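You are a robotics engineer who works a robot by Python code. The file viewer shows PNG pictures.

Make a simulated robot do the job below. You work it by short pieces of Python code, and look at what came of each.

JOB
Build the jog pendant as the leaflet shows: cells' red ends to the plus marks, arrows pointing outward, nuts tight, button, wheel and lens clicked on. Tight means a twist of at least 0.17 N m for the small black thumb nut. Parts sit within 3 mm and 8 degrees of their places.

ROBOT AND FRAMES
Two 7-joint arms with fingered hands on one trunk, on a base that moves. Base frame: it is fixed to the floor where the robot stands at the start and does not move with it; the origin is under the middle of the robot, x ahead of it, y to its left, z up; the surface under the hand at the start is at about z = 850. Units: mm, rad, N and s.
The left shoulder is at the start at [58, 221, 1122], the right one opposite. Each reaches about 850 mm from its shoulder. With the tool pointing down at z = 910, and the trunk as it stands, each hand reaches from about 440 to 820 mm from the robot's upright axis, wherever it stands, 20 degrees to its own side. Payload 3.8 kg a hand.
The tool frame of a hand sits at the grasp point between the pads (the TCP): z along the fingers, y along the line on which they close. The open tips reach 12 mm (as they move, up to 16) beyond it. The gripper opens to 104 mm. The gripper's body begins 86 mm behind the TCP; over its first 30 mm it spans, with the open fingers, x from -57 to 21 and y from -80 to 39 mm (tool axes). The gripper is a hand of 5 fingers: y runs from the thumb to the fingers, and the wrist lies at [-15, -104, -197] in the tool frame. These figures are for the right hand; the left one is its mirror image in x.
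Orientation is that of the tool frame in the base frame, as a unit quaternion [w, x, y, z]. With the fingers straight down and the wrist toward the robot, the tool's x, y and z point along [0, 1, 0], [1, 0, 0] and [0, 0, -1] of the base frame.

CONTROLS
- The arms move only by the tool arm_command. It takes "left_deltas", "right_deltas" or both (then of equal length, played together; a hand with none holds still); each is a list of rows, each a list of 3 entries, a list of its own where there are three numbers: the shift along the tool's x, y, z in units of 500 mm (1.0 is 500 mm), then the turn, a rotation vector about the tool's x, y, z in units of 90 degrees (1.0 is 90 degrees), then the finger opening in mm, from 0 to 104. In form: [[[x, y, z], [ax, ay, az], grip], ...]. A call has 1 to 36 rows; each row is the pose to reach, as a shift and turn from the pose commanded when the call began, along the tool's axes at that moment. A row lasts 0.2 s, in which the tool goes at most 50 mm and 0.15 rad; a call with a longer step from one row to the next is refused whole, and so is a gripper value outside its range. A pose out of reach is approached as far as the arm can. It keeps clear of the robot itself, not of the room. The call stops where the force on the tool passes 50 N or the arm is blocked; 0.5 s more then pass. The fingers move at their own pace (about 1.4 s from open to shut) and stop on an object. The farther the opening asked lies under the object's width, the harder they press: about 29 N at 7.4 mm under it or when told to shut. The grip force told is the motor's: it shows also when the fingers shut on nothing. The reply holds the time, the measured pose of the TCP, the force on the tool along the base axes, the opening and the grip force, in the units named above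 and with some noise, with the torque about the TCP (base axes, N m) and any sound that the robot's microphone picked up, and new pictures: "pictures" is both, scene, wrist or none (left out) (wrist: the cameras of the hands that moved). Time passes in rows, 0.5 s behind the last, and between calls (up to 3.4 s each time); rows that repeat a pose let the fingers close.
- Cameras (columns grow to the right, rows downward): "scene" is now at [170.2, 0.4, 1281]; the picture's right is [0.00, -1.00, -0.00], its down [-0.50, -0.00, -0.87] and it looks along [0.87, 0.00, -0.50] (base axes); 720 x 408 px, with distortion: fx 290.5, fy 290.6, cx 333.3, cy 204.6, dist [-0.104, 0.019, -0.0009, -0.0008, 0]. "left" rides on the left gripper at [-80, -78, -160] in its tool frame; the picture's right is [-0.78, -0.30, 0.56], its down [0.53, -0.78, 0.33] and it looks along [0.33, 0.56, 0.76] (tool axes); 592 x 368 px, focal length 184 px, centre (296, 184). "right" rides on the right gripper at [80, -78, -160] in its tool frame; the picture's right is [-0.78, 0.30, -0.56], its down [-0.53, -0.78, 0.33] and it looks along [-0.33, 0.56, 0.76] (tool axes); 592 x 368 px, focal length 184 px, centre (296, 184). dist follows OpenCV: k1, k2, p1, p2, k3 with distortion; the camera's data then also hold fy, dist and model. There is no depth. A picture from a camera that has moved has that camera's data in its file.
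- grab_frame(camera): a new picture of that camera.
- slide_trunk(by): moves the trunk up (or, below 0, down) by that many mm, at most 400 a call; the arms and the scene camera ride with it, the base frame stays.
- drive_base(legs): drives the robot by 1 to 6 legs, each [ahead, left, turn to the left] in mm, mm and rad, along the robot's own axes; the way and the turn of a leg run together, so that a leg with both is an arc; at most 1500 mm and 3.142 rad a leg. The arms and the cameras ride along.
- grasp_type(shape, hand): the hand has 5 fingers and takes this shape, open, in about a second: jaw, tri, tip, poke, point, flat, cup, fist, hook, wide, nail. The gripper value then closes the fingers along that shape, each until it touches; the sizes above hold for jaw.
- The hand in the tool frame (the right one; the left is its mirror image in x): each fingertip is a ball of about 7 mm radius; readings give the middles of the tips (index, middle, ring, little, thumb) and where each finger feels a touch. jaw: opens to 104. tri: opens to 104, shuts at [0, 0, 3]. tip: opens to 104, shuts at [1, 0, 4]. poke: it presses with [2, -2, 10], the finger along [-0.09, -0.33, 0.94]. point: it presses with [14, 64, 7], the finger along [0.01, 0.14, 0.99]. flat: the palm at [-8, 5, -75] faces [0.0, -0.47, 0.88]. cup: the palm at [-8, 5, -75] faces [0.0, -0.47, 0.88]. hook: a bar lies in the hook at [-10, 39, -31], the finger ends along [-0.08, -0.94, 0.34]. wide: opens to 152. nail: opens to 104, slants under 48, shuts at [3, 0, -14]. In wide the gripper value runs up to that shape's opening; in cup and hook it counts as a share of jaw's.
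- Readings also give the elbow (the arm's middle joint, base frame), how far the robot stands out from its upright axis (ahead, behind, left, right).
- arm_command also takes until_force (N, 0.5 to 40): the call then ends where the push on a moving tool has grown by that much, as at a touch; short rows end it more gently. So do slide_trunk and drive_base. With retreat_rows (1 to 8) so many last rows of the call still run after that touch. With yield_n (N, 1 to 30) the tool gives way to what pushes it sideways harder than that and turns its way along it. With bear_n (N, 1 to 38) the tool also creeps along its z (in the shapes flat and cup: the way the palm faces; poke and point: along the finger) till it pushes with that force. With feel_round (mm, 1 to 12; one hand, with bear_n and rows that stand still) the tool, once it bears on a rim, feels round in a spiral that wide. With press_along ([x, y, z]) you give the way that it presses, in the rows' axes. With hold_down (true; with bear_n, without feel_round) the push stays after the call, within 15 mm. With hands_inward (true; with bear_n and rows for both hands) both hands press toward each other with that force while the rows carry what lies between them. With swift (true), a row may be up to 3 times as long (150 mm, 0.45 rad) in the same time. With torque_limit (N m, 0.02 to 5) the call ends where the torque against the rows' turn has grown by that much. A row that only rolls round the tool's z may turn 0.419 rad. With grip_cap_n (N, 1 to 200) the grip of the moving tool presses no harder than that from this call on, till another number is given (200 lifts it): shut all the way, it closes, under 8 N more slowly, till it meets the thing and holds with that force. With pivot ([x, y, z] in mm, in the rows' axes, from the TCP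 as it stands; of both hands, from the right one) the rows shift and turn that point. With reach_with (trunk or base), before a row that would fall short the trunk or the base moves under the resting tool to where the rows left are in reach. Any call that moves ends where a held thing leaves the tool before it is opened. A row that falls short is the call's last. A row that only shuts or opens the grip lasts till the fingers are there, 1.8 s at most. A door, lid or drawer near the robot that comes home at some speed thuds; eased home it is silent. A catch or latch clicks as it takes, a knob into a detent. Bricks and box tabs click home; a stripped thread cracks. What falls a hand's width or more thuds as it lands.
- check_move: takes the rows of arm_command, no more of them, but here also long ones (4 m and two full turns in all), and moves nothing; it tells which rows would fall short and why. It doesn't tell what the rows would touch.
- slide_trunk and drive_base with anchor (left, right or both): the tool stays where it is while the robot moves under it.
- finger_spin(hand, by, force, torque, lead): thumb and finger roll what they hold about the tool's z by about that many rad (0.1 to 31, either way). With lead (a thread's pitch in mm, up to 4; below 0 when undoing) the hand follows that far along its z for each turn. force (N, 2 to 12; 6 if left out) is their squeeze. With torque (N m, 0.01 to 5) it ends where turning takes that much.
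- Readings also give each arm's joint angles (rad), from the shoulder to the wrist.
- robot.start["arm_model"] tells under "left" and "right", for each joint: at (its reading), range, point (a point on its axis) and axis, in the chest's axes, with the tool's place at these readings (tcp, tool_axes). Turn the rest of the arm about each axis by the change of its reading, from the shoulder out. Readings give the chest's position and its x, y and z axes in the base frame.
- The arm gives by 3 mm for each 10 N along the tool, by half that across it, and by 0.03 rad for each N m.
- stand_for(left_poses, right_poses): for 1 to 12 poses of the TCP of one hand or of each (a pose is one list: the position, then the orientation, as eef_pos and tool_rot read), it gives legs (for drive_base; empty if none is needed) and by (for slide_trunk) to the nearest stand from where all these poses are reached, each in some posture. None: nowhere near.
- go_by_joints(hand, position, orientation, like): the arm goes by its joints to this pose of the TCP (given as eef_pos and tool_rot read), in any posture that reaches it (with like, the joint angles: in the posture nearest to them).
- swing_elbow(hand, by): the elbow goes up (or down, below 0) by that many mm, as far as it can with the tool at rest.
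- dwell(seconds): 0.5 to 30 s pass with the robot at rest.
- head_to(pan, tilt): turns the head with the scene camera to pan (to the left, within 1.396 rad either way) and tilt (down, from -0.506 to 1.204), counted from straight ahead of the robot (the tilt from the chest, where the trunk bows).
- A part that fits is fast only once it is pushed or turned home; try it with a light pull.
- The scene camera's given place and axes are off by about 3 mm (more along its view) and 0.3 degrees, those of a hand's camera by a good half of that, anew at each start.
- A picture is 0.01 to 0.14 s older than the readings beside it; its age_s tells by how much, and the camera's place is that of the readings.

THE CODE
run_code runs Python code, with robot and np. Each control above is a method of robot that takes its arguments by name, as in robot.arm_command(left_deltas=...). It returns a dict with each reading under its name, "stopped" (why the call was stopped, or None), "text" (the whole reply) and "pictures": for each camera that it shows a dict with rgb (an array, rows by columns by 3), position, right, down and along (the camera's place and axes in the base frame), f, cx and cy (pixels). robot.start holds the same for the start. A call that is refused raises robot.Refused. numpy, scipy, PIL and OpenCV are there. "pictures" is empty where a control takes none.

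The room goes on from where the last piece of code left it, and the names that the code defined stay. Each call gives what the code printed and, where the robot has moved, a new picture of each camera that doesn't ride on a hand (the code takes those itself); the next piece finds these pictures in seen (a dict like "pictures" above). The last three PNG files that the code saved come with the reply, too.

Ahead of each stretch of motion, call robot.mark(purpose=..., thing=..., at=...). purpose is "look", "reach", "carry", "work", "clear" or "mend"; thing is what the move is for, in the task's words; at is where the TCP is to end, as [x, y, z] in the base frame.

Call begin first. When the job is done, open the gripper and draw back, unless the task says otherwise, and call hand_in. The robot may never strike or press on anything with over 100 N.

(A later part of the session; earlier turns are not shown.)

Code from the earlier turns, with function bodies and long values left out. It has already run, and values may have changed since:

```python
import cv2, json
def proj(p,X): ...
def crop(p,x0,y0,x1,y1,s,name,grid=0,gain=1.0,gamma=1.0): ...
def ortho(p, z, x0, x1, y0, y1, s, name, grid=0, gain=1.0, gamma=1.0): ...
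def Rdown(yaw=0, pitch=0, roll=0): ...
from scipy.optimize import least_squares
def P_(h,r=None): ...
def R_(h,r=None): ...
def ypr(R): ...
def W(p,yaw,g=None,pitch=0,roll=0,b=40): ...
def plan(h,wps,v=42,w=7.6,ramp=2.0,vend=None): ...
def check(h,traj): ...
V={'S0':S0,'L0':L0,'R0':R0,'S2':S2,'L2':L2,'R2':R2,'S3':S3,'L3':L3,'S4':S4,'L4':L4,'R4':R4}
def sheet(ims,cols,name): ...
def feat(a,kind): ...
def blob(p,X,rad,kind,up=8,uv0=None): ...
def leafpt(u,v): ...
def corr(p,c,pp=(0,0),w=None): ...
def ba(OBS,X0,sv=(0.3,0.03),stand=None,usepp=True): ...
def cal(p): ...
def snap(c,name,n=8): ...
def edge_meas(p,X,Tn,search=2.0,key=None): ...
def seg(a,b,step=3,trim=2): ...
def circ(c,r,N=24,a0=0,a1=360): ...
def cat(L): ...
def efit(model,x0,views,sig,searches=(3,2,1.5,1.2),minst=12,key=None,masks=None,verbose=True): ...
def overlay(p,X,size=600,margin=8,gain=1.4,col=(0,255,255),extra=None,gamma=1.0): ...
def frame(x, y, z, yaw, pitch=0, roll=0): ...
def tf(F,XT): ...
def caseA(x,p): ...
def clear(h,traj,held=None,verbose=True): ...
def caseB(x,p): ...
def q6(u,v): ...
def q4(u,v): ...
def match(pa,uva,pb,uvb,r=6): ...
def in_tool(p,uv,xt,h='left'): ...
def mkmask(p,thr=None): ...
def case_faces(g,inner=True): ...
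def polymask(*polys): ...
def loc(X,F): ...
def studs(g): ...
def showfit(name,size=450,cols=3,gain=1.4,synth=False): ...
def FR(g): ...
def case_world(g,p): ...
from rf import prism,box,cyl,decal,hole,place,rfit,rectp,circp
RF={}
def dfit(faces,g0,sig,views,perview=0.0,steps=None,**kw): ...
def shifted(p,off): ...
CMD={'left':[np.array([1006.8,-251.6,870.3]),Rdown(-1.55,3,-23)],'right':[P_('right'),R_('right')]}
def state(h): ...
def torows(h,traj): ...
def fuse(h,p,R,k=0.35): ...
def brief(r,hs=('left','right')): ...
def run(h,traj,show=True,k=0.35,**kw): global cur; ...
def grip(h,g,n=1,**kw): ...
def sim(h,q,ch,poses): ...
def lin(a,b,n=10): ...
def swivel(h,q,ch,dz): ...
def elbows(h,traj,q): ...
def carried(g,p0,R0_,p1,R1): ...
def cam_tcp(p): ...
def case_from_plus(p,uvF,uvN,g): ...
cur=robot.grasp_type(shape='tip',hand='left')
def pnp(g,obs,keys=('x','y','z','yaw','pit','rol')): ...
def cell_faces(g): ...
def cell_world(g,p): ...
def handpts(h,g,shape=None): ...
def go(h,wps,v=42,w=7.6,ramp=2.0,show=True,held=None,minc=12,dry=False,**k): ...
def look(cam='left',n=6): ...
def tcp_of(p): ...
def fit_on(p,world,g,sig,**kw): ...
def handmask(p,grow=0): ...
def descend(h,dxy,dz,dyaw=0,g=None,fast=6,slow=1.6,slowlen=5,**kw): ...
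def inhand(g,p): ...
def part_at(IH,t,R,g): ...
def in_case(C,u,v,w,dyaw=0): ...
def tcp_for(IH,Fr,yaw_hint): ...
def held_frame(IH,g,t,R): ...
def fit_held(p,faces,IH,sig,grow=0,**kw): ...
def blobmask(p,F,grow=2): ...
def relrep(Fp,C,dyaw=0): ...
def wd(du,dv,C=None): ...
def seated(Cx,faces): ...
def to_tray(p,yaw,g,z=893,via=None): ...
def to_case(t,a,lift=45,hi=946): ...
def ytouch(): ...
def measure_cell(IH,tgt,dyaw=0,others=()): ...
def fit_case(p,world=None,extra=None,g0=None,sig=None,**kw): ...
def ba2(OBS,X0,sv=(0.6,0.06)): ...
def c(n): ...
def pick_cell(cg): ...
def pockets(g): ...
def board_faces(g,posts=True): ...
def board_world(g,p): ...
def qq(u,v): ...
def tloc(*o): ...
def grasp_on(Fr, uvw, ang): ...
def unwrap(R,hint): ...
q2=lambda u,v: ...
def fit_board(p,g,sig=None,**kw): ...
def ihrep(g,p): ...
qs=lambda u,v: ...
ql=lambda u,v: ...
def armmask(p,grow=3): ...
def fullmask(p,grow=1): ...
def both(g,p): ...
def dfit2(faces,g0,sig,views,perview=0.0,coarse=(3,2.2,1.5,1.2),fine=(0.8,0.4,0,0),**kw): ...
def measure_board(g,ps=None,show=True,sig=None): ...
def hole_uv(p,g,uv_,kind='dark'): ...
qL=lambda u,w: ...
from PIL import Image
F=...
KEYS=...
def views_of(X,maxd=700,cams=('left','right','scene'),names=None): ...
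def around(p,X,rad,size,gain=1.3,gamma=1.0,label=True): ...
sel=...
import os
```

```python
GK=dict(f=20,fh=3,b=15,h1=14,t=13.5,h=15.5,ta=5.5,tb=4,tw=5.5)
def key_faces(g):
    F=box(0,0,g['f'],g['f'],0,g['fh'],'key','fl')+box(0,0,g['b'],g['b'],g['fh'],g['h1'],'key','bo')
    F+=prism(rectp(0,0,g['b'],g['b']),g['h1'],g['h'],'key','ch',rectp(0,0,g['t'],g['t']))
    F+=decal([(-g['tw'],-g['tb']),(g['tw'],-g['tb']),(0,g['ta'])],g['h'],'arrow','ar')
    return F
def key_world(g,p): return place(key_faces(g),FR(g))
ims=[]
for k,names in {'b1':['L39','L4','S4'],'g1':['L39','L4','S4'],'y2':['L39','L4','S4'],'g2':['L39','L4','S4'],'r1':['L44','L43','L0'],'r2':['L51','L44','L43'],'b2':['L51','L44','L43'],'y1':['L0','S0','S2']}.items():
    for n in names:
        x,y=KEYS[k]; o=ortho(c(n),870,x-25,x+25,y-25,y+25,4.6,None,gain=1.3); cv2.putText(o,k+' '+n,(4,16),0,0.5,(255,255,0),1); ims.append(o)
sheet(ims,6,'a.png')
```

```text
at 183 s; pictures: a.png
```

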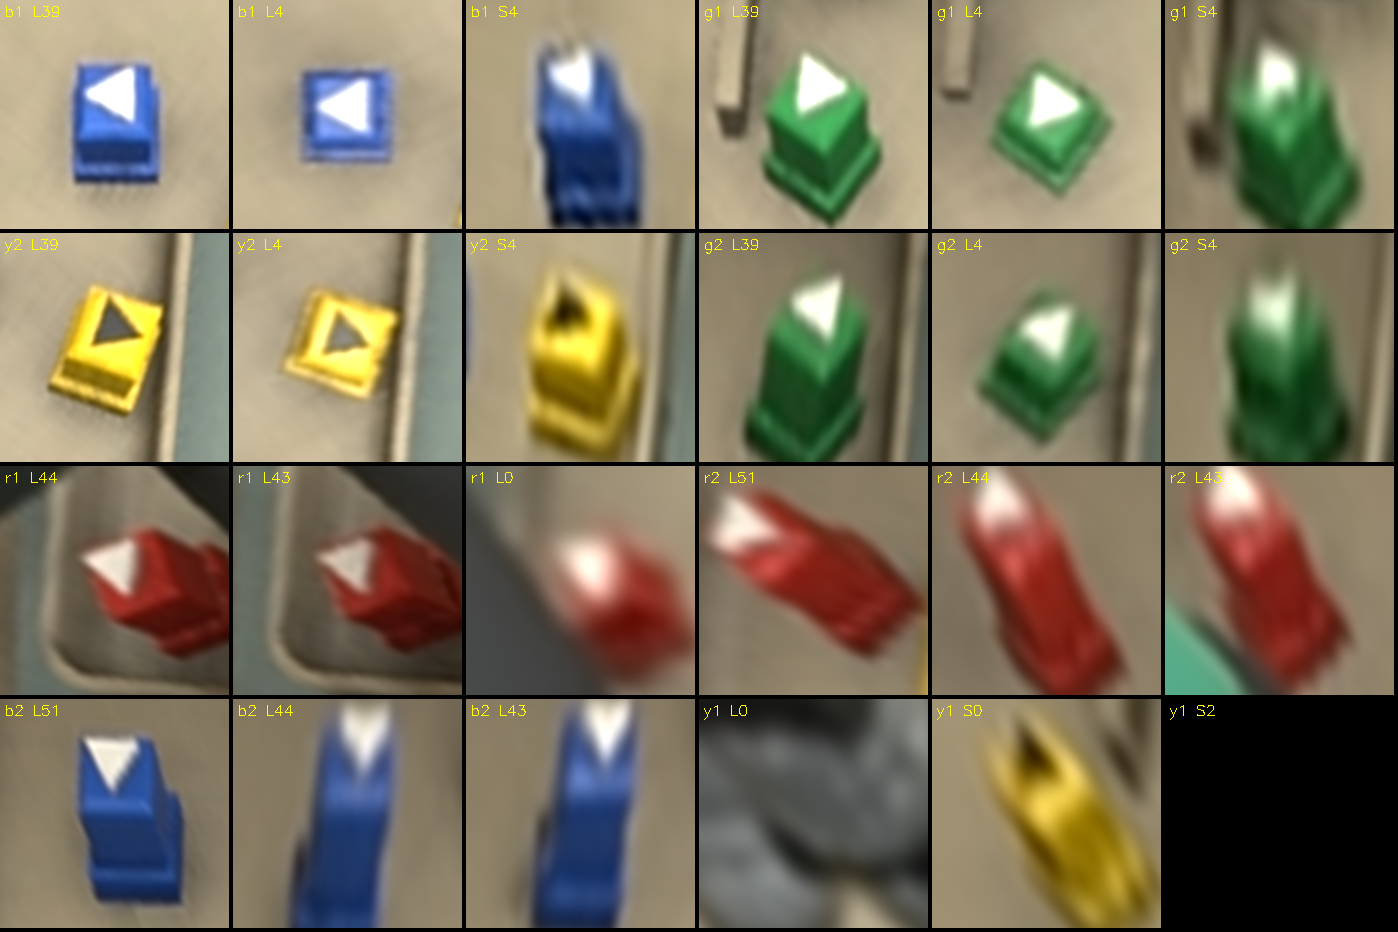

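```python
GK.update(f=19.5,fh=3,b=15.5,h1=16.5,t=14,h=18.5,ta=5.8,tb=5,tw=6)
KG={}
init={'b1':(839.5,-36,90),'g1':(904,-26,143),'y2':(821,-74,-108),'g2':(992,-82,-135)}
res={}
for k in ('b1','g1'):
    x,y,yw=init[k]; g=dict(GK,x=x,y=y,z=854.8,yaw=yw)
    vs=[c(n) for n in ('L39','L4','L29','L37','S4')]
    g=dfit2(key_world,g,dict(x=3,y=3,yaw=8),vs,perview=1.0,steps=dict(yaw=1))
    vs=[shifted(p,dfit.off[p['name']]) for p in vs]
    g=dfit(key_world,g,dict(x=1,y=1,yaw=3,f=1,fh=1,b=1,h1=2,t=1,h=2,ta=1,tb=1,tw=1),vs,perview=0.7,steps=dict(yaw=1),extras=(0.8,0.4,0,0,0,0))
    res[k]=g; showfit({'b1':'a.png','g1':'b.png'}[k],270,5,1.2)
```

```text
{'x': 841.42, 'y': -35.2, 'yaw': 90.0} [ 0.5  -0.13 -0.16 -0.93 -0.1   0.07 -0.03  0.36 -0.06  0.11 -0.09  0.74  0.46 -0.02  0.67] res [20.1, 13.7, 17.5, 19.0, 20.4] 3s
offs {'L39': [0.1, -0.26, 1.81], 'L4': [-0.08, 0.27, 0.55], 'L29': [-0.09, 0.19, -0.03], 'L37': [0.55, -0.29, 1.19], 'S4': [-0.27, 0.18, 1.26]}
{'x': 841.57, 'y': -35.45, 'yaw': 89.69, 'f': 20.15, 'fh': 4.32, 'b': 15.38, 'h1': 15.45, 't': 12.87, 'h': 18.77, 'ta': 6.52, 'tb': 4.35, 'tw': 5.95} [ 0.21  0.01 -0.55 -0.02 -0.19 -0.3  -0.25  0.18  0.27  0.05 -0.16 -0.41  0.08  0.04  0.54] res [13.6, 11.4, 14.4, 13.2, 13.7] 8s
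{'x': 904.32, 'y': -25.37, 'yaw': 144.5} [-0.79  0.29  1.71  0.42  0.2   0.91 -0.11 -0.4   1.15  0.18  0.23  1.53  0.29 -0.35  0.61] res [19.1, 9.7, 23.9, 17.4, 25.4] 2s
offs {'L39': [-2.01, -0.39, 4.4], 'L4': [1.33, 0.39, 1.99], 'L29': [-0.39, -0.05, 1.47], 'L37': [1.0, -0.2, 2.19], 'S4': [0.1, 0.31, 0.83]}
{'x': 905.25, 'y': -25.59, 'yaw': 144.09, 'f': 19.62, 'fh': 4.39, 'b': 15.41, 'h1': 15.84, 't': 12.54, 'h': 18.84, 'ta': 6.49, 'tb': 4.43, 'tw': 6.13} [ 1.18  0.12 -0.76 -0.63 -0.1   0.2  -0.51  0.11 -0.29 -0.1  -0.06 -0.32  0.52 -0.18  0.8 ] res [12.9, 8.5, 20.3, 11.8, 21.1] 7s
at 183 s; pictures: a.png, b.png
```

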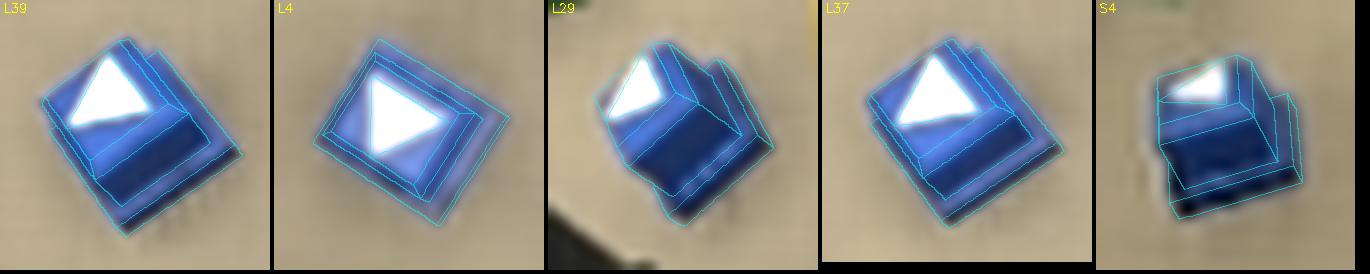

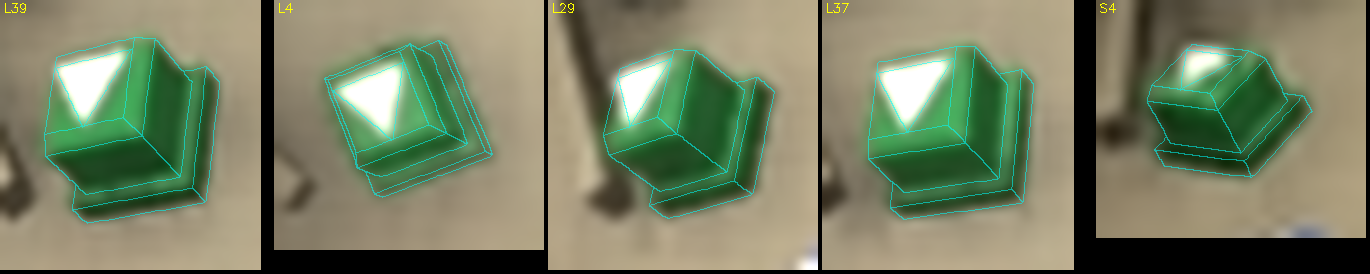

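```python
GK.update(f=19.7,fh=4.2,b=15.3,h1=15.8,t=12.7,h=19.0,ta=6.5,tb=4.4,tw=6.0)
def fit_key(names,x,y,yaw,z=854.8,test=True,pv=1.0,masks=None):
    vs=[c(n) if isinstance(n,str) else n for n in names]; g=dict(GK,x=x,y=y,z=z,yaw=yaw)
    g=dfit2(key_world,g,dict(x=4,y=4,yaw=12),vs,perview=pv,steps=dict(yaw=1),verbose=False,masks=masks)
    last=dfit.last
    if test:
        model,xx,Vs=last; sc=[]
        for q in range(4):
            x2=xx.copy(); x2[2]+=90*q; e=[]
            for v in Vs:
                F=model(x2,v.p); v.colours(F); e.append(np.sqrt((((v.high(v.syn(F))-v.yy)**2).sum(2)*v.m).sum()/v.m.sum()))
            sc.append(np.round(e,1).tolist())
        print('  rms for +0,+90,+180,+270',sc)
    print({k:round(g[k],1) for k in ('x','y','yaw')})
    return g
KG={'b1':dict(GK,x=841.5,y=-35.4,z=854.8,yaw=89.7),'g1':dict(GK,x=905.2,y=-25.6,z=854.8,yaw=144.1)}
ims=[]
for k,names,x,y,yaw in [('y2',['L39','L4','L29'],821,-74,-108),('g2',['L39','L4','L29'],991,-82,-135),('r1',['L44','L45','L43'],702,401,60),('r2',['L51','L49','L44'],939,362,-135),('b2',['L51','L49','L44'],991,165,180)]:
    print(k); KG[k]=fit_key(names,x,y,yaw); model,xx,Vs=dfit.last; ims+=[v.show(model(xx,v.p),230,1.3) for v in Vs]
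sheet(ims,6,'a.png')
```

```text
y2
offs {'L39': [0.09, -0.47, 0.57], 'L4': [-0.35, -0.12, 0.08], 'L29': [0.41, 0.64, -1.33]}
  rms for +0,+90,+180,+270 [[22.0, 27.0, 20.899999618530273], [33.900001525878906, 34.099998474121094, 28.100000381469727], [34.400001525878906, 35.29999923706055, 31.0], [33.900001525878906, 34.0, 29.5]]
{'x': 823.4, 'y': -73.2, 'yaw': -109.7}
g2
offs {'L39': [-0.07, 0.29, 1.62], 'L4': [1.62, 0.31, 2.61], 'L29': [-1.48, -0.56, 0.39]}
  rms for +0,+90,+180,+270 [[27.799999237060547, 23.399999618530273, 22.899999618530273], [27.799999237060547, 25.899999618530273, 23.299999237060547], [27.700000762939453, 25.600000381469727, 23.299999237060547], [27.600000381469727, 23.700000762939453, 23.100000381469727]]
{'x': 992.2, 'y': -81.5, 'yaw': -130.7}
r1
offs {'L44': [0.17, 0.41, -1.02], 'L45': [0.16, -0.16, -0.69], 'L43': [-0.26, -0.35, -1.1]}
  rms for +0,+90,+180,+270 [[28.799999237060547, 28.100000381469727, 22.5], [28.399999618530273, 27.899999618530273, 22.299999237060547], [28.700000762939453, 27.899999618530273, 22.600000381469727], [28.600000381469727, 27.799999237060547, 22.5]]
{'x': 703.2, 'y': 399.6, 'yaw': 60.0}
r2
offs {'L51': [-0.65, 0.07, 1.59], 'L49': [1.26, 0.37, 1.16], 'L44': [-0.41, -0.46, 0.6]}
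  rms for +0,+90,+180,+270 [[17.200000762939453, 16.799999237060547, 10.800000190734863], [18.5, 20.0, 13.300000190734863], [18.299999237060547, 20.0, 13.100000381469727], [16.299999237060547, 17.600000381469727, 10.0]]
{'x': 942.1, 'y': 361.8, 'yaw': -136.2}
b2
offs {'L51': [-0.63, -0.21, 0.76], 'L49': [0.07, -0.47, 2.37], 'L44': [0.63, 0.59, 1.58]}
  rms for +0,+90,+180,+270 [[26.600000381469727, 26.200000762939453, 11.100000381469727], [26.799999237060547, 26.5, 15.600000381469727], [26.799999237060547, 26.5, 16.399999618530273], [26.5, 26.600000381469727, 14.600000381469727]]
{'x': 992.1, 'y': 163.7, 'yaw': 178.2}
at 183 s; pictures: a.png
```

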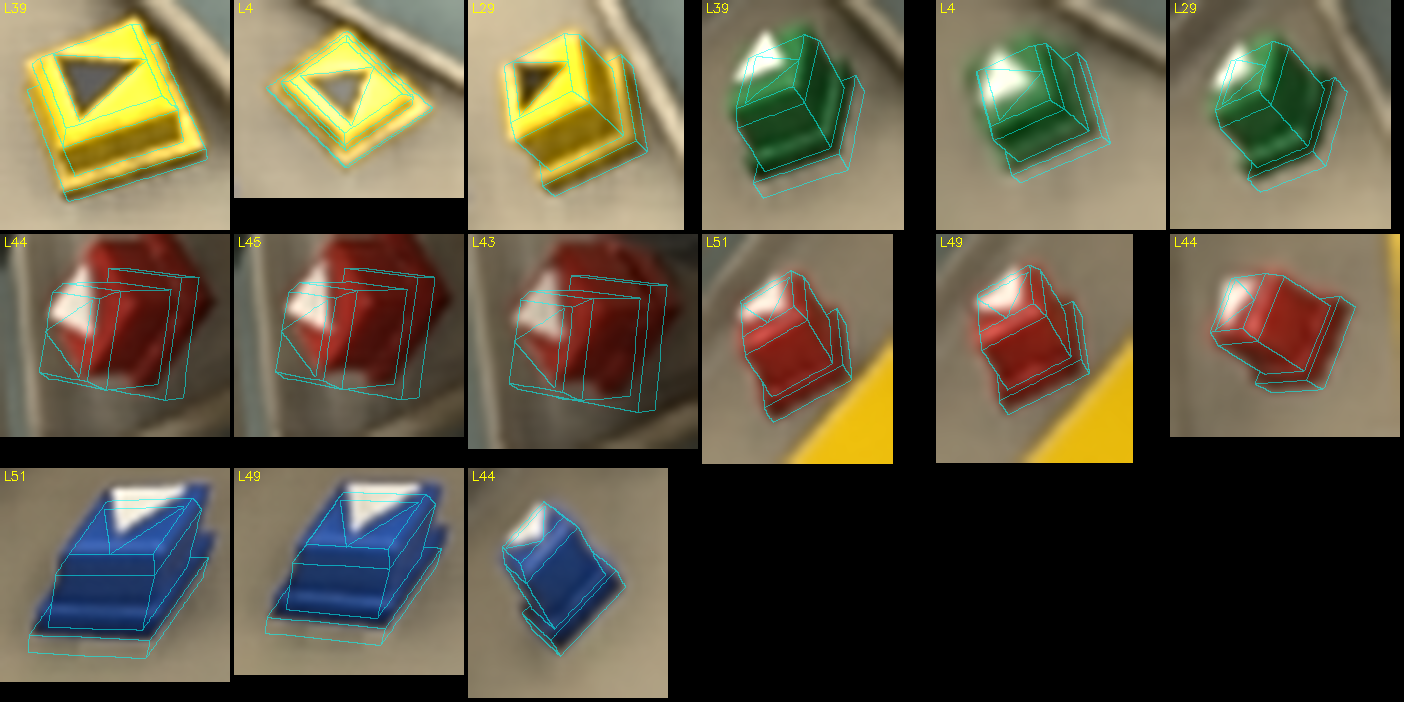

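```python
def keyseg(p,X,col,rad=26):
    a=RF['pin'](p); uv=RF['pj'](p,np.array([X],float))[0][0]; s=p['f']/((np.array(X)-p['position'])@p['along']); r=int(rad*s*1.25)+2
    x0,y0=max(int(uv[0])-r,0),max(int(uv[1])-r,0); A=a[y0:int(uv[1])+r+1,x0:int(uv[0])+r+1]
    A=cv2.resize(A,None,fx=4,fy=4,interpolation=cv2.INTER_CUBIC); R_,G_,B_=[A[...,i]+8 for i in range(3)]
    m={'r':(R_>1.75*G_),'g':(G_>1.18*R_)&(G_>1.25*B_),'b':(B_>1.15*R_),'y':(R_>2.0*B_)&(G_>1.7*B_)|((R_>235)&(G_>235)&(B_<190)),'k':(A.max(2)<75),'o':(R_>1.6*G_)}[col]
    n,L,st,ce=cv2.connectedComponentsWithStats(m.astype(np.uint8)); c0=(uv-[x0,y0]+0.5)*4
    if n<2: return None
    sc=[st[i,4]/(1+(np.linalg.norm(ce[i]-c0)/(4*s*14))**2) for i in range(1,n)]; i=1+int(np.argmax(sc))
    P=np.argwhere(L==i)[:,::-1]; Hh=cv2.convexHull(P.astype(np.int32)); M=cv2.moments(Hh)
    return np.array([M['m10'],M['m01']])/M['m00']/4-0.375+[x0,y0]
def hullc(p,F):
    uv=np.vstack([RF['pj'](p,f[0])[0] for f in F]); M=cv2.moments(cv2.convexHull(uv.astype(np.float32))); return np.array([M['m10'],M['m01']])/M['m00']
def seg_xy(p,g,col,world=None):
    world=world or key_world; g=dict(g); cc=keyseg(p,[g['x'],g['y'],g['z']+9],col)
    s=least_squares(lambda x:hullc(p,world(dict(g,x=x[0],y=x[1]),p))-cc,[g['x'],g['y']],diff_step=1e-3,x_scale=1.0); return s.x
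def find_key(names,x,y,col,z=854.8,yaws=range(0,360,15),pv=1.0,masks=None):
    vs=[c(n) if isinstance(n,str) else n for n in names]; g=dict(GK,x=x,y=y,z=z,yaw=0)
    xy=np.array([seg_xy(p,g,col) for p in vs]); print(' seg',xy.round(1).tolist()); m=xy.mean(0)
    vs2=[shifted(p,np.r_[q-m,0]) for p,q in zip(vs,xy)]; g.update(x=m[0],y=m[1]); sc=[]
    Vs=[RF['View'](p,key_world(dict(g,yaw=45),p)+key_world(g,p),None if not masks else masks.get(p['name']),ss=4,hp=7,margin=6,band=8) for p in vs2]
    for yw in yaws:
        e=0
        for v in Vs:
            F=key_world(dict(g,yaw=yw),v.p); v.colours(F,0.7); e+=(((v.high(v.syn(F))-v.yy)**2).sum(2)*v.valid).sum()/v.valid.sum()
        sc.append(np.sqrt(e/len(Vs)))
    o=np.argsort(sc); print(' best yaws',[(list(yaws)[i],round(float(sc[i]),1)) for i in o[:5]])
    g['yaw']=list(yaws)[o[0]]
    g=dfit(key_world,g,dict(x=2,y=2,yaw=10),vs2,perview=pv,steps=dict(yaw=1),extras=(1.2,0.8,0.4,0,0,0),masks=masks,verbose=False)
    g['yaw']=(g['yaw']+180)%360-180; print(' ',{k:round(g[k],1) for k in ('x','y','yaw')}); return g
ims=[]
for k,names,x,y in [('g2',['L39','L4','L29'],995,-82),('r1',['L44','L45','L43'],707,399),('r2',['L51','L49','L44'],942,362),('b2',['L51','L49','L44'],995,164)]:
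    print(k); KG[k]=find_key(names,x,y,k[0]); model,xx,Vs=dfit.last; ims+=[v.show(model(xx,v.p),230,1.3) for v in Vs]
sheet(ims,6,'a.png')
print([(n,round(s,2)) for s,n,uv in views_of([780,330,862],maxd=2000)])
```

```text
g2
 seg [[999.2, -83.0], [997.5, -82.9], [996.3, -81.8]]
 best yaws [(225, 14.7), (315, 15.1), (210, 15.5), (135, 15.8), (45, 16.0)]
  {'x': 998.8, 'y': -82.2, 'yaw': -130.4}
r1
 seg [[705.7, 394.4], [706.1, 393.7], [705.8, 394.4]]
 best yaws [(195, 19.2), (210, 19.3), (300, 20.7), (285, 20.7), (180, 20.7)]
  {'x': 706.3, 'y': 394.9, 'yaw': -159.3}
r2
 seg [[942.1, 362.8], [943.9, 363.1], [941.6, 361.2]]
 best yaws [(225, 19.9), (135, 20.1), (45, 20.4), (315, 20.4), (240, 20.4)]
  {'x': 943.3, 'y': 363.2, 'yaw': -136.5}
b2
 seg [[996.2, 164.5], [997.9, 164.5], [996.0, 163.1]]
 best yaws [(180, 11.1), (165, 13.4), (90, 15.7), (270, 15.8), (195, 16.3)]
  {'x': 995.7, 'y': 163.9, 'yaw': 177.7}
[('L44', np.float64(0.76)), ('L45', np.float64(0.76)), ('L43', np.float64(0.7)), ('L51', np.float64(0.65)), ('L52', np.float64(0.65)), ('L53', np.float64(0.62)), ('L54', np.float64(0.62)), ('L49', np.float64(0.62)), ('L29', np.float64(0.57)), ('L30', np.float64(0.57)), ('L27', np.float64(0.54)), ('L25', np.float64(0.43)), ('S0', np.float64(0.4)), ('L40', np.float64(0.36)), ('L41', np.float64(0.36)), ('L42', np.float64(0.35)), ('L47', np.float64(0.35)), ('L46', np.float64(0.34)), ('L48', np.float64(0.34)), ('L0', np.float64(0.31))]
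at 183 s; pictures: a.png
```

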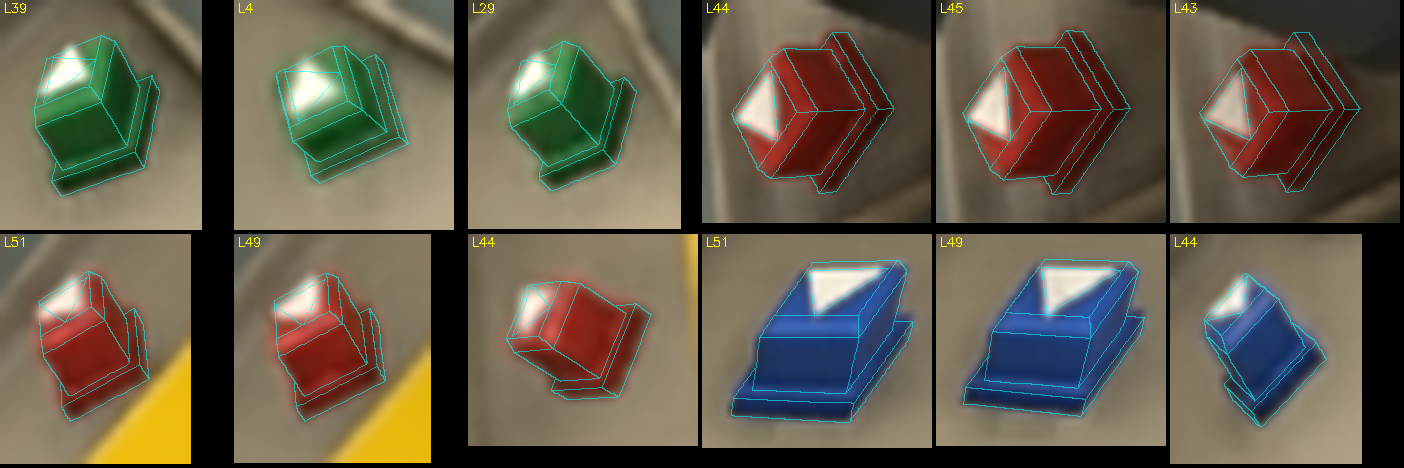

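```python
ims=[]
for n in ['L39','L4','L29','S4','L27','S72']:
    o=ortho(c(n),854.8,790,860,-110,-50,5,None,grid=10,gain=1.2); cv2.putText(o,n,(4,340),0,0.5,(255,0,0),1); ims.append(o)
sheet(ims,3,'a.png')
ims=[]
for n in ['L44','L43','S0']:
    o=ortho(c(n),854.8,660,740,365,445,5,None,grid=10,gain=1.5); cv2.putText(o,n,(4,390),0,0.5,(255,0,0),1); ims.append(o)
sheet(ims,3,'b.png')
for n in ['L39','L4','L29','S4','L27','S72','L44','L43','S0']: print(n,c(n)['position'].round(0))
```

```text
L39 [ 751.  -42. 1026.]
L4 [ 801.  -38. 1159.]
L29 [ 655. -100. 1026.]
S4 [ 354. -156. 1263.]
L27 [ 652. -100. 1050.]
S72 [ 352. -156. 1264.]
L44 [ 631.  226. 1026.]
L43 [ 632.  226. 1053.]
S0 [ 173.    1. 1279.]
at 183 s; pictures: a.png, b.png
```

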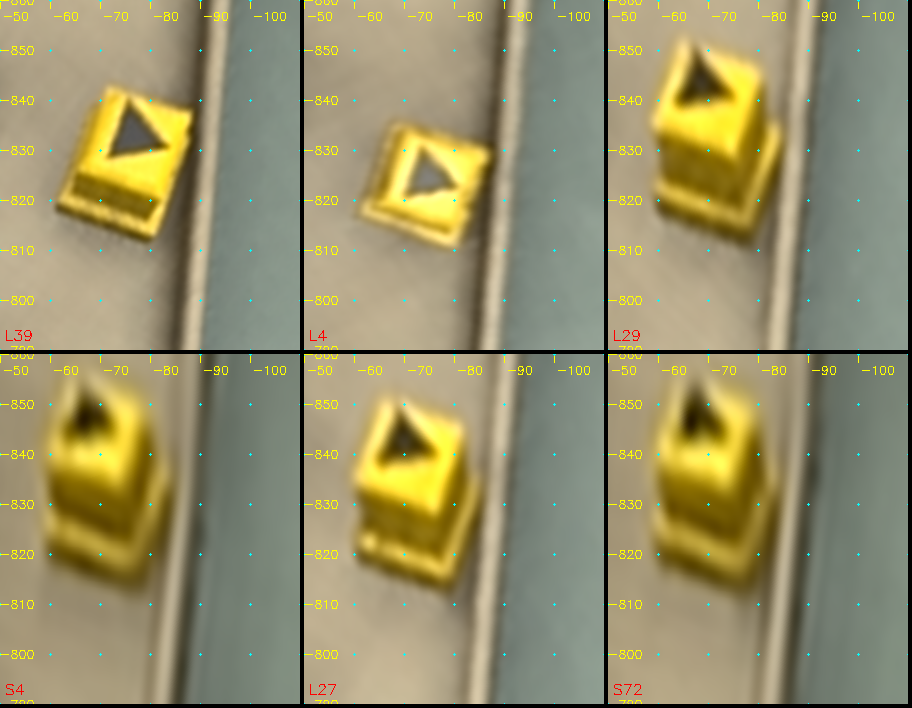

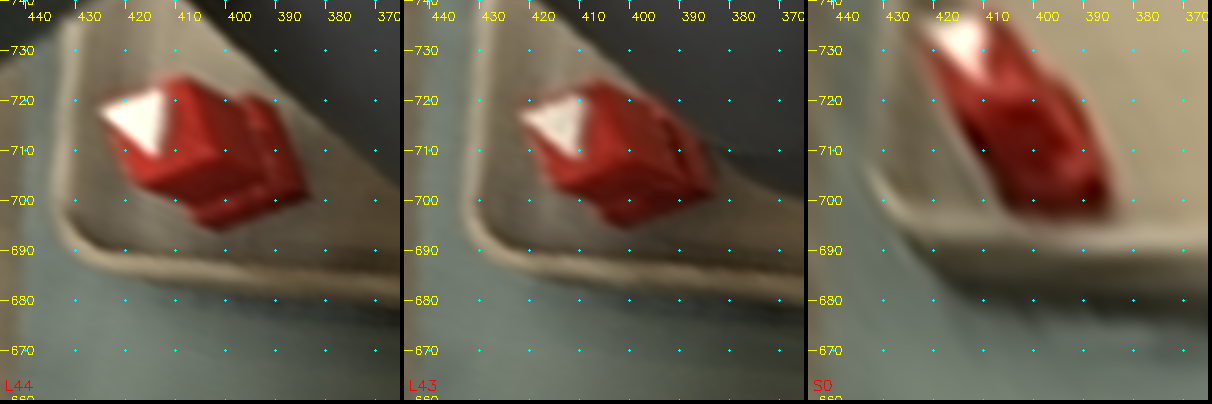

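```python
ZK=854.8; TCPX=-1.5
def tcp_at(xy,yaw,z,dx=None,dy=0):
    R=Rdown(yaw,0,0); p=np.r_[xy[:2],z]-R@np.array([TCPX if dx is None else dx,dy,0]); p[2]=z; return p
s=state('left')
k=KG['r1']; yw=k['yaw']+180; p=tcp_at([k['x'],k['y']],yw,894,dy=-1.5)
wps=[W(s[:3]+[0,0,3],s[3],26,s[4],b=2),W(s[:3]+[0,0,40],s[3]+3,28,b=22),W([625,-200,948],-100,28,b=60),W([700,-75,948],-75,28,b=60),W([745,110,945],-32,28,b=80),W(p+[2,-8,30],yw-1,28,b=25),W(p,yw,28)]
tr=go('left',wps,dry=True)
print(elbows('left',tr,cur['left_joint angles'])[::3,:3].round(0))
```

```text
clear leaf-hand,leaf-arm,back,left [ 21. 111. 306.  14.] held [] elbow zmin 1056.0 end [ 277.  351. 1056.] rows 25 every row is in reach
[[ 650.    1. 1144.]
 [ 658.  106. 1165.]
 [ 620.  227. 1156.]
 [ 548.  312. 1128.]
 [ 470.  354. 1100.]
 [ 402.  369. 1081.]
 [ 331.  366. 1067.]
 [ 288.  356. 1063.]
 [ 277.  351. 1056.]]
at 183 s; pictures: scene
```

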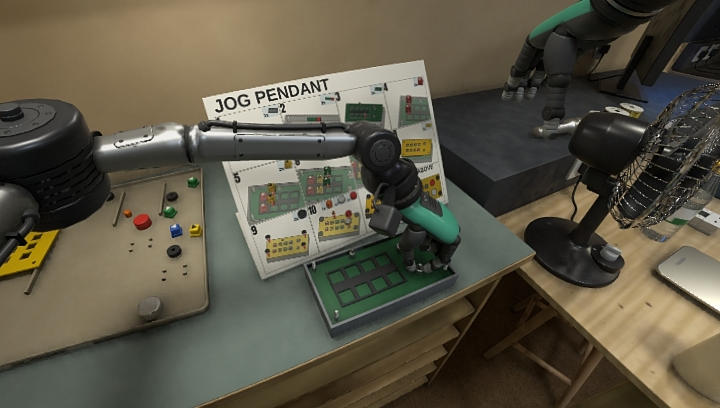

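```python
H,Hr=handpts('left',28); X=p+H@Rdown(yw,0,0).T; i=np.argsort(-(X[:,1]+Hr))[:5]; print(H[i],Hr[i],X[i].round(0))
sheet([crop(c('L44'),0,0,592,368,1.25,None,gain=1.4),crop(c('L51'),0,0,592,368,1.25,None,gain=1.4),crop(c('S0'),0,0,720,408,1.03,None,gain=1.4),crop(c('L0'),0,0,592,368,1.25,None,gain=1.4)],2,'a.png')
```

```text
[[  45.   30.  -80.]
 [  18.    0. -105.]
 [  40.   15.  -50.]
 [  18.  -45. -135.]
 [  15.  -72. -155.]] [14. 40. 14. 42. 48.] [[ 719.  450.  974.]
 [ 701.  414.  999.]
 [ 707.  440.  944.]
 [ 659.  398. 1029.]
 [ 635.  385. 1049.]]
at 183 s; pictures: a.png
```

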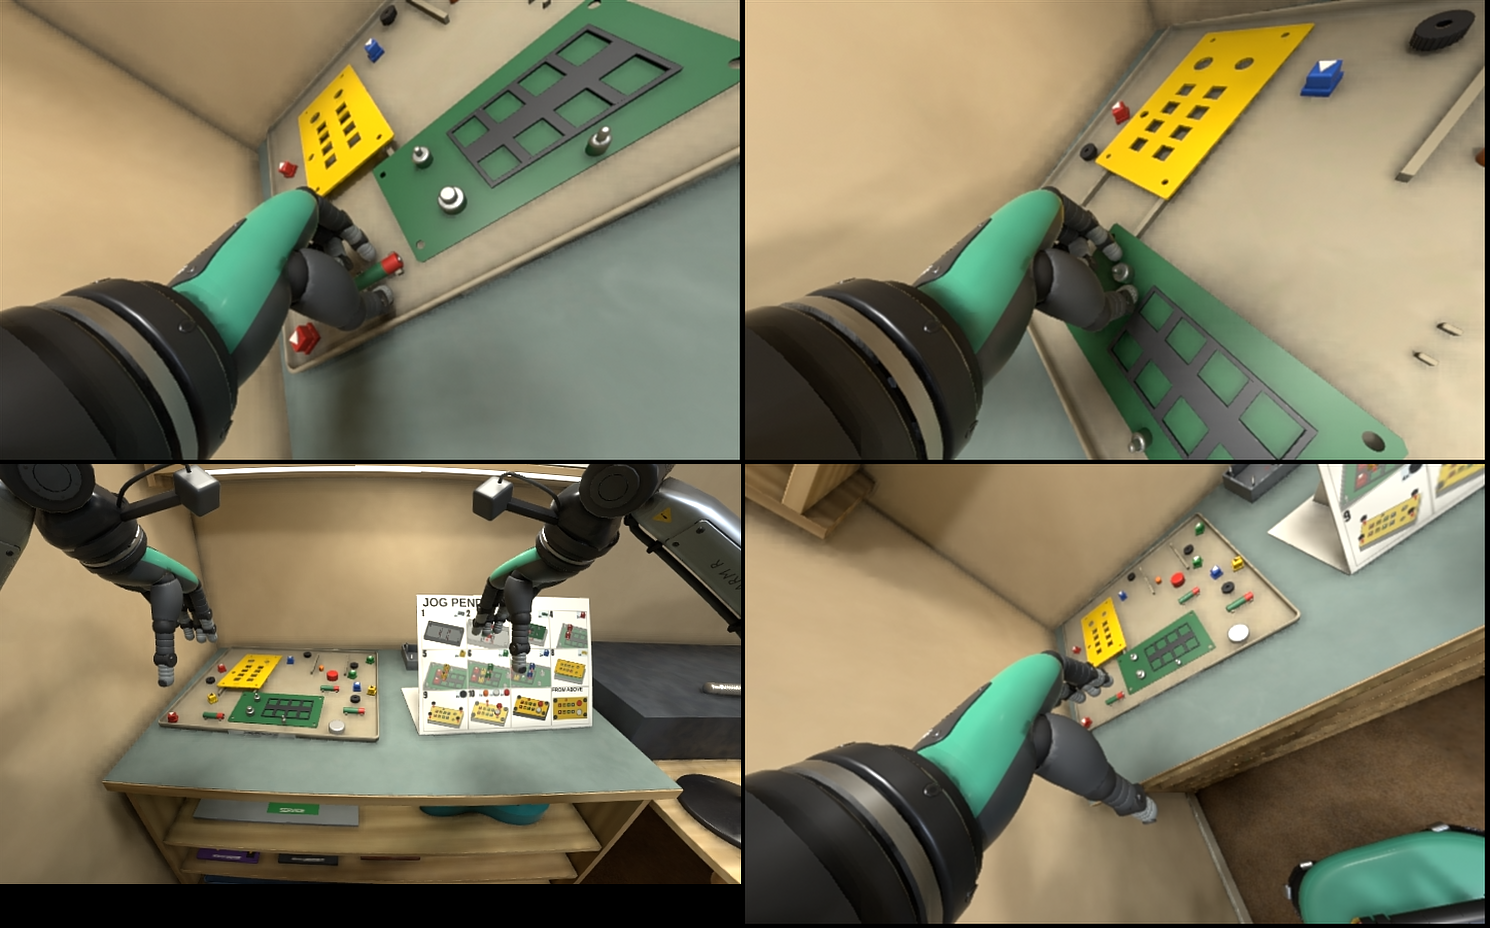

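```python
PIN=np.array([-1.5,0,3.7])
def tcp_pin(X,yaw,pitch=0,roll=0,dy=0): return np.array(X,float)-Rdown(yaw,pitch,roll)@(PIN+[0,dy,0])
s=state('left')
k=KG['r1']; yw=k['yaw']+180; p=tcp_pin([k['x'],k['y'],890],yw,-6,dy=-1.5)
wps=[W(s[:3]+[0,0,40],s[3]+3,28,b=22),W([620,-205,948],-100,28,b=60),W([700,-75,948],-75,28,b=60),W([745,110,945],-32,28,b=80),W(p+[2,-8,30],yw-1,28,-6,b=25),W(p,yw,28,-6)]
robot.mark(purpose='clear',thing='green board',at=(s[:3]+[0,0,40]).round(1).tolist())
r=grip('left',26,1)
robot.mark(purpose='reach',thing='red key',at=(p-[0,0,22]).round(1).tolist())
r=go('left',wps,minc=12)
print(cur['left_fingertips'])
pl=look('left'); ps=look('scene')
Image.fromarray(crop(pl,150,40,450,300,4,None,gain=1.4)).save('l.png')
```

```text
t=184.4 stop=None
 left: p=[549.7, -395.3, 890.1] ypr=[-121.7, -3.4, -0.2] F=[0.1, 1.0, 5.0] T=[-0.06, 0.03, -0.02] w=29.3 gf=0.0 elbow=[648.9, -3.3, 1141.2]
 EXTRA: left_mean force: [0.23, 0.49, 2.68] | left_touch: [[-2.5, 24.0, 13.2], -, -, -, -] | right_mean force: [-0.25, -0.33, -0.05]
clear leaf-hand,leaf-arm,back,left [ 21. 114. 306.  10.] held [] elbow zmin 1065.0 end [ 298.  359. 1065.] rows 25 
Traceback (most recent call last):
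  File "code127", line 9, in <module>
    r=go('left',wps,minc=12)
  File "code69", line 16, in go
    if m[:4].min()<minc or (held is not None and m[6]<minc) or E[:,2].min()<955: raise RuntimeError('too close')
                                                                                 ^^^^^^^^^^^^^^^^^^^^^^^^^^^^^^^
RuntimeError: too close
at 184 s; pictures: scene
```

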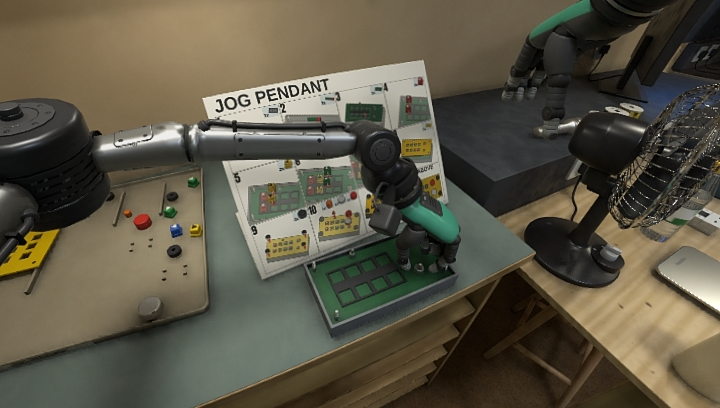

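```python
print(cur['left_fingertips'])
for pit in (-6,0,6,10):
    p=tcp_pin([k['x'],k['y'],890],yw,pit,dy=-1.5); X=p+H@Rdown(yw,pit,0).T; print(pit,(497-0.0275*X[:,0]-X[:,1]-Hr).min().round(1),Rdown(yw,pit,0)[:,0].round(2))
```

```text
[[-0.6, 22.1, 4.0], [8.8, -4.3, -47.9], [25.1, -6.2, -56.3], [35.3, -8.4, -63.0], [-0.4, -20.9, 3.4]]
-6 10.4 [-0.35  0.94  0.  ]
0 13.7 [-0.35  0.94  0.  ]
6 17.1 [-0.35  0.94  0.  ]
10 19.4 [-0.35  0.94  0.  ]
at 184 s; pictures: none, as the robot has not moved
```

```python
s=state('left')
p=tcp_pin([k['x'],k['y'],890],yw,0,7,dy=-1.5)
wps=[W(s[:3]+[0,0,40],s[3]+3,28,b=22),W([620,-205,948],-100,28,b=60),W([700,-75,948],-75,28,b=60),W([745,110,945],-32,28,b=80),W(p+[2,-8,30],yw-1,28,0,7,b=25),W(p,yw,28,0,7)]
r=go('left',wps,minc=12)
print(cur['left_fingertips'])
pl=look('left'); ps=look('scene')
Image.fromarray(crop(pl,150,40,450,300,4,None,gain=1.4)).save('l.png')
```

```text
t=189.9 stop=None
 left: p=[707.8, 396.3, 893.6] ypr=[20.6, -0.0, 7.1] F=[0.4, 0.3, -0.2] T=[-0.01, 0.0, -0.03] w=28.8 gf=0.0 elbow=[284.0, 358.2, 1069.1]
[[0.1, 20.0, 4.5], [8.8, -4.5, -46.5], [25.1, -6.2, -56.3], [36.1, -7.5, -61.7], [0.7, -20.8, 2.7]]
at 190 s; pictures: scene, l.png
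```

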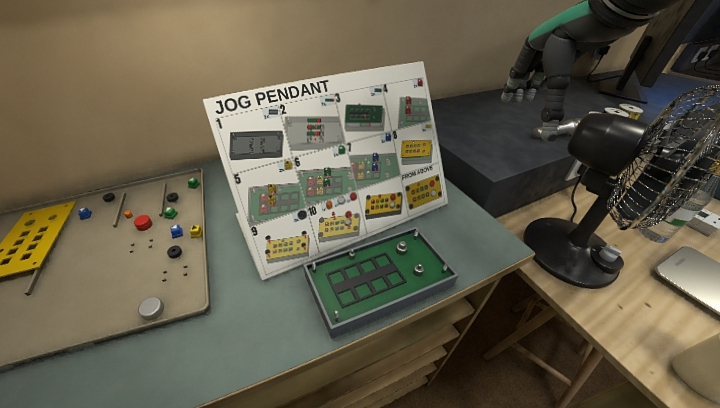

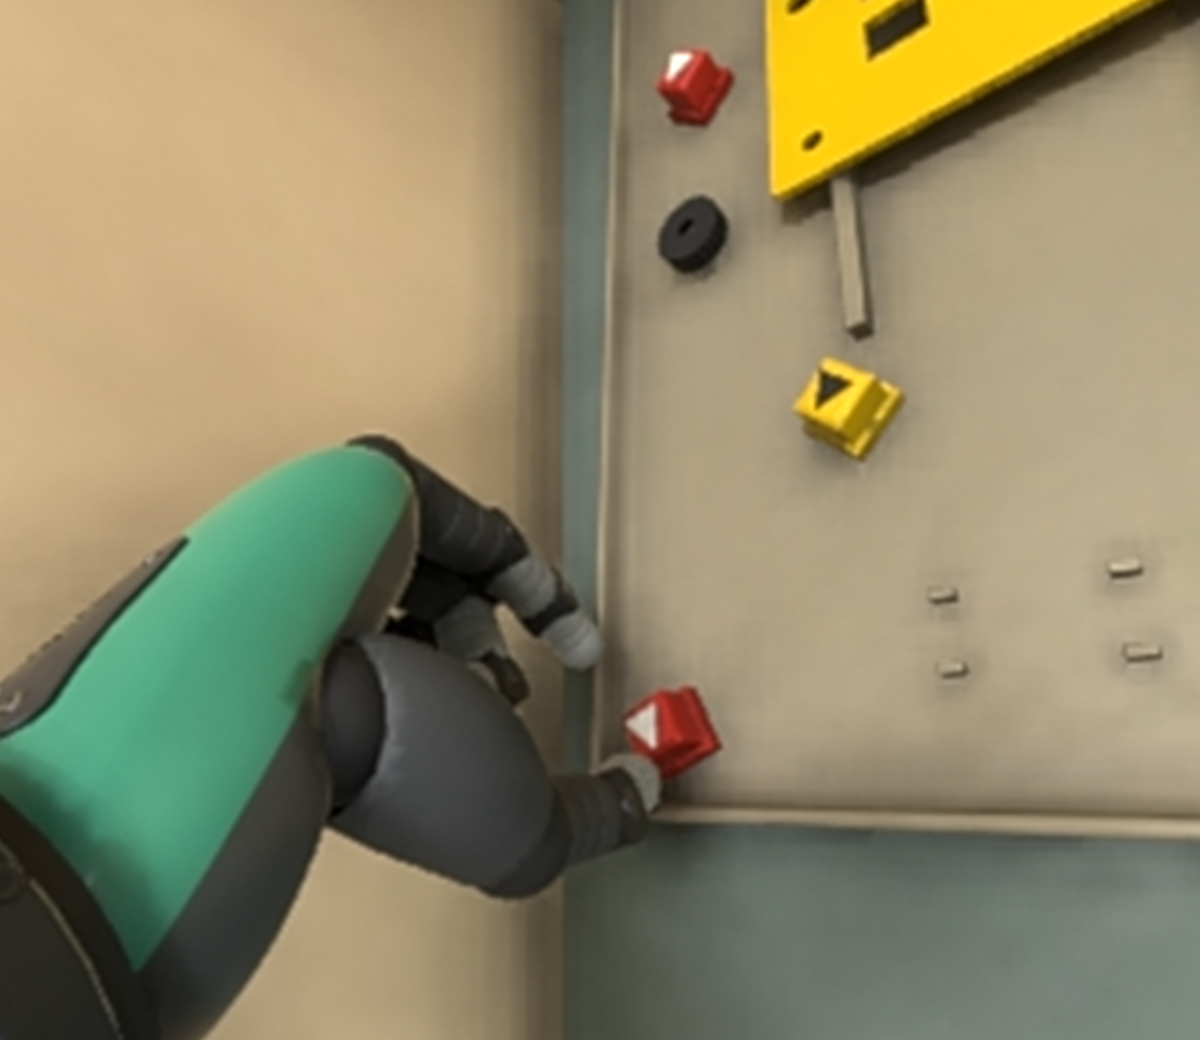

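```python
def recam(p,h='left'):
    # move the camera to the place that fits the best estimate of the TCP
    t,R=cam_tcp(p); best=(t+P_(h)+2*CMD[h][0])/4; q=shifted(p,t-best); q['tcp']=best; q['Rt']=R; return q
def fit1(q,g,world=None,sig=None,grow=0.5,masks=None,**kw):
    m=handmask(c(q['name']),grow)
    if masks is not None: m=m|masks
    return dfit(world or key_world,g,sig or dict(x=2,y=2,yaw=6),[q],masks={q['name']:m},steps=dict(yaw=1,pit=1,rol=1),extras=kw.pop('extras',(1.5,1.0,0.6,0.3,0,0)),**kw)
q=recam(pl); print(cam_tcp(pl)[0],q['tcp'],q['position']-pl['position'])
g=fit1(q,KG['r1']); KG['r1']=g; m_,x_,Vs=dfit.last; ims=[Vs[0].show(m_(x_,Vs[0].p),300,1.3)]
for kk,names,x,y in [('y1',[pl],780,330),('r2',[pl,c('L51'),c('L49')],943,363)]:
    KG[kk]=find_key(names,x,y,kk[0]); model,xx,Vs=dfit.last; ims+=[v.show(model(xx,v.p),300,1.3) for v in Vs]
for kk in ('y1','r2'):
    x,y=KG[kk]['x'],KG[kk]['y']; ims.append(ortho(pl,873.8,x-15,x+15,y-15,y+15,10,None,gain=1.2))
sheet(ims,4,'a.png')
```

```text
[710.28 396.62 893.35] [708.28 396.41 893.62] [-2.   -0.21  0.27]
{'x': 705.46, 'y': 395.18, 'yaw': -159.11} [] res [10.7] 0s
 seg [[787.1, 329.5]]
 best yaws [(135, 13.2), (45, 16.3), (225, 16.6), (315, 17.7), (120, 17.8)]
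  {'x': 787.2, 'y': 329.5, 'yaw': 134.0}
 seg [[944.5, 361.4], [942.1, 362.8], [943.9, 363.1]]
 best yaws [(225, 16.8), (135, 16.9), (45, 17.5), (315, 17.5), (240, 17.6)]
  {'x': 944.1, 'y': 363.0, 'yaw': -136.2}
at 190 s; pictures: a.png
```

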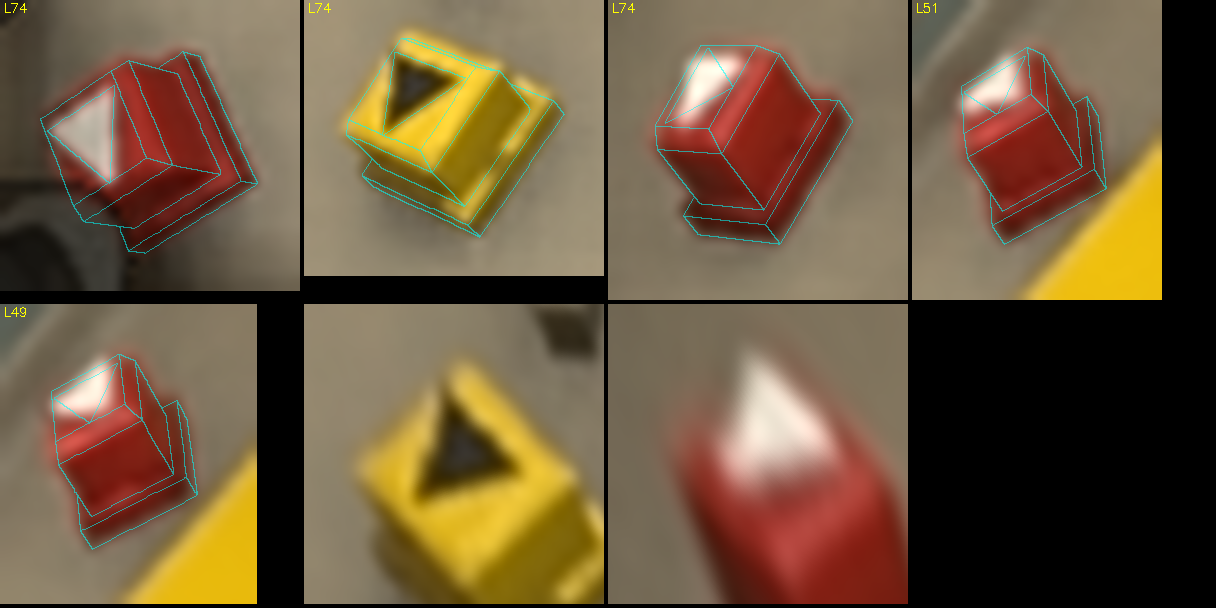

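```python
KG['r2']['yaw']=133.8
PIN=np.array([-0.3,0,3.7])
def down_to(p,yaw,g,pitch=0,roll=0,fast=6,slow=2.0,slowlen=4,**kw):
    s=state('left'); D=s[2]-p[2]; nf=int(np.ceil(max(D-slowlen,0)/fast)); ns=int(np.ceil(min(D,slowlen)/slow))
    ds=list(np.linspace(0,max(D-slowlen,0),nf+1)[1:])+list(np.linspace(max(D-slowlen,0),D,ns+1)[1:]); e=np.r_[p,yaw,pitch,roll,g]; tr=[]
    for i,d in enumerate(ds):
        kk=min(1,(i+1)/max(1,min(nf,2))); t=s+(e-s)*kk; t[2]=s[2]-d; tr.append(t)
    return run('left',np.array(tr),**kw)
k=KG['r1']; yw=k['yaw']+180
corr=CMD['left'][0]-q['tcp']
p=tcp_pin([k['x'],k['y'],ZK+13.5],yw,0,7,dy=-1.5)+corr
r=down_to(p,yw,24,0,7)
pl2=look('left'); q2=recam(pl2); g=fit1(q2,k); print('key centre in tool',inhand(g,q2)[0].round(1),cur['left_fingertips'])
Image.fromarray(crop(pl2,250,160,350,250,10,None,gain=1.6)).save('l.png')
```

```text
t=191.3 stop=None
 left: p=[707.2, 395.9, 873.9] ypr=[21.1, 0.1, 7.2] F=[1.9, -0.5, 1.9] T=[-0.01, 0.0, 0.0] w=23.2 gf=0.1 elbow=[281.8, 354.0, 1064.2]
 EXTRA: left_touch: [-, -, -, -, [4.6, -21.6, 8.4]]
Traceback (most recent call last):
  File "code131", line 13, in <module>
    pl2=look('left'); q2=recam(pl2); g=fit1(q2,k); print('key centre in tool',inhand(g,q2)[0].round(1),cur['left_fingertips'])
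  File "code69", line 21, in look
    NS[0]+=1; return snap(cam,cam[0].upper()+str(NS[0]),n)
                     ~~~~^^^^^^^^^^^^^^^^^^^^^^^^^^^^^^^^^
  File "code19", line 6, in snap
    p=grab(c,n); p['cam']=c; p['name']=name; p['tool']={h:(P_(h),R_(h)) for h in ('left','right')}; p['read']=cur; V[name]=p; return cal(p)
                                                                                                                                     ~~~^^^
  File "code19", line 4, in cal
    def cal(p): return corr(p,CAL[p['cam']],PP[p['cam']])
                       ~~~~^^^^^^^^^^^^^^^^^^^^^^^^^^^^^^
TypeError: 'numpy.ndarray' object is not callable
at 191 s; pictures: scene
```

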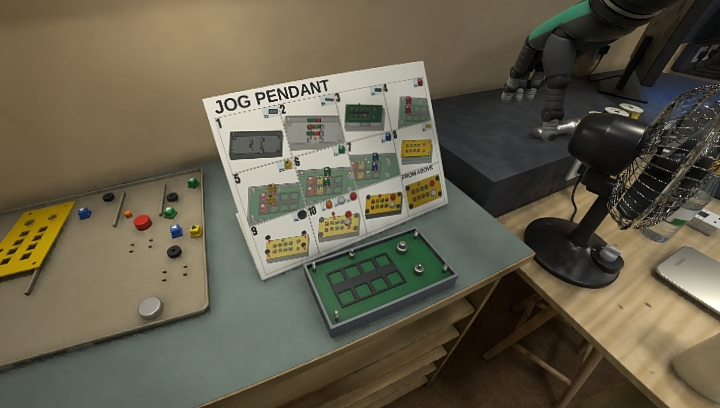

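```python
import linecache,re
hits=[]
for fn,ent in list(linecache.cache.items()):
    if fn.startswith('code'):
        src=''.join(ent[2])
        for m in re.finditer(r'^def corr\(.*?(?=^\S)',src,re.S|re.M): hits.append((fn,m.group(0)))
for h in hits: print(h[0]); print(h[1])
```

```text
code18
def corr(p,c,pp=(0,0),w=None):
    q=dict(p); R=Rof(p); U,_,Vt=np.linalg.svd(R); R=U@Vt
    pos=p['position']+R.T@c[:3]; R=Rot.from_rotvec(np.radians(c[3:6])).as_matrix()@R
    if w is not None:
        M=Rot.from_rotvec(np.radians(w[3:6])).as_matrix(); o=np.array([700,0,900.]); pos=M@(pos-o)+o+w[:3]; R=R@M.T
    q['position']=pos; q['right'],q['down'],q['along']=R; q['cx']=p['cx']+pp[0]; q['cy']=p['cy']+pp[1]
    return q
at 191 s; pictures: none, as the robot has not moved
```

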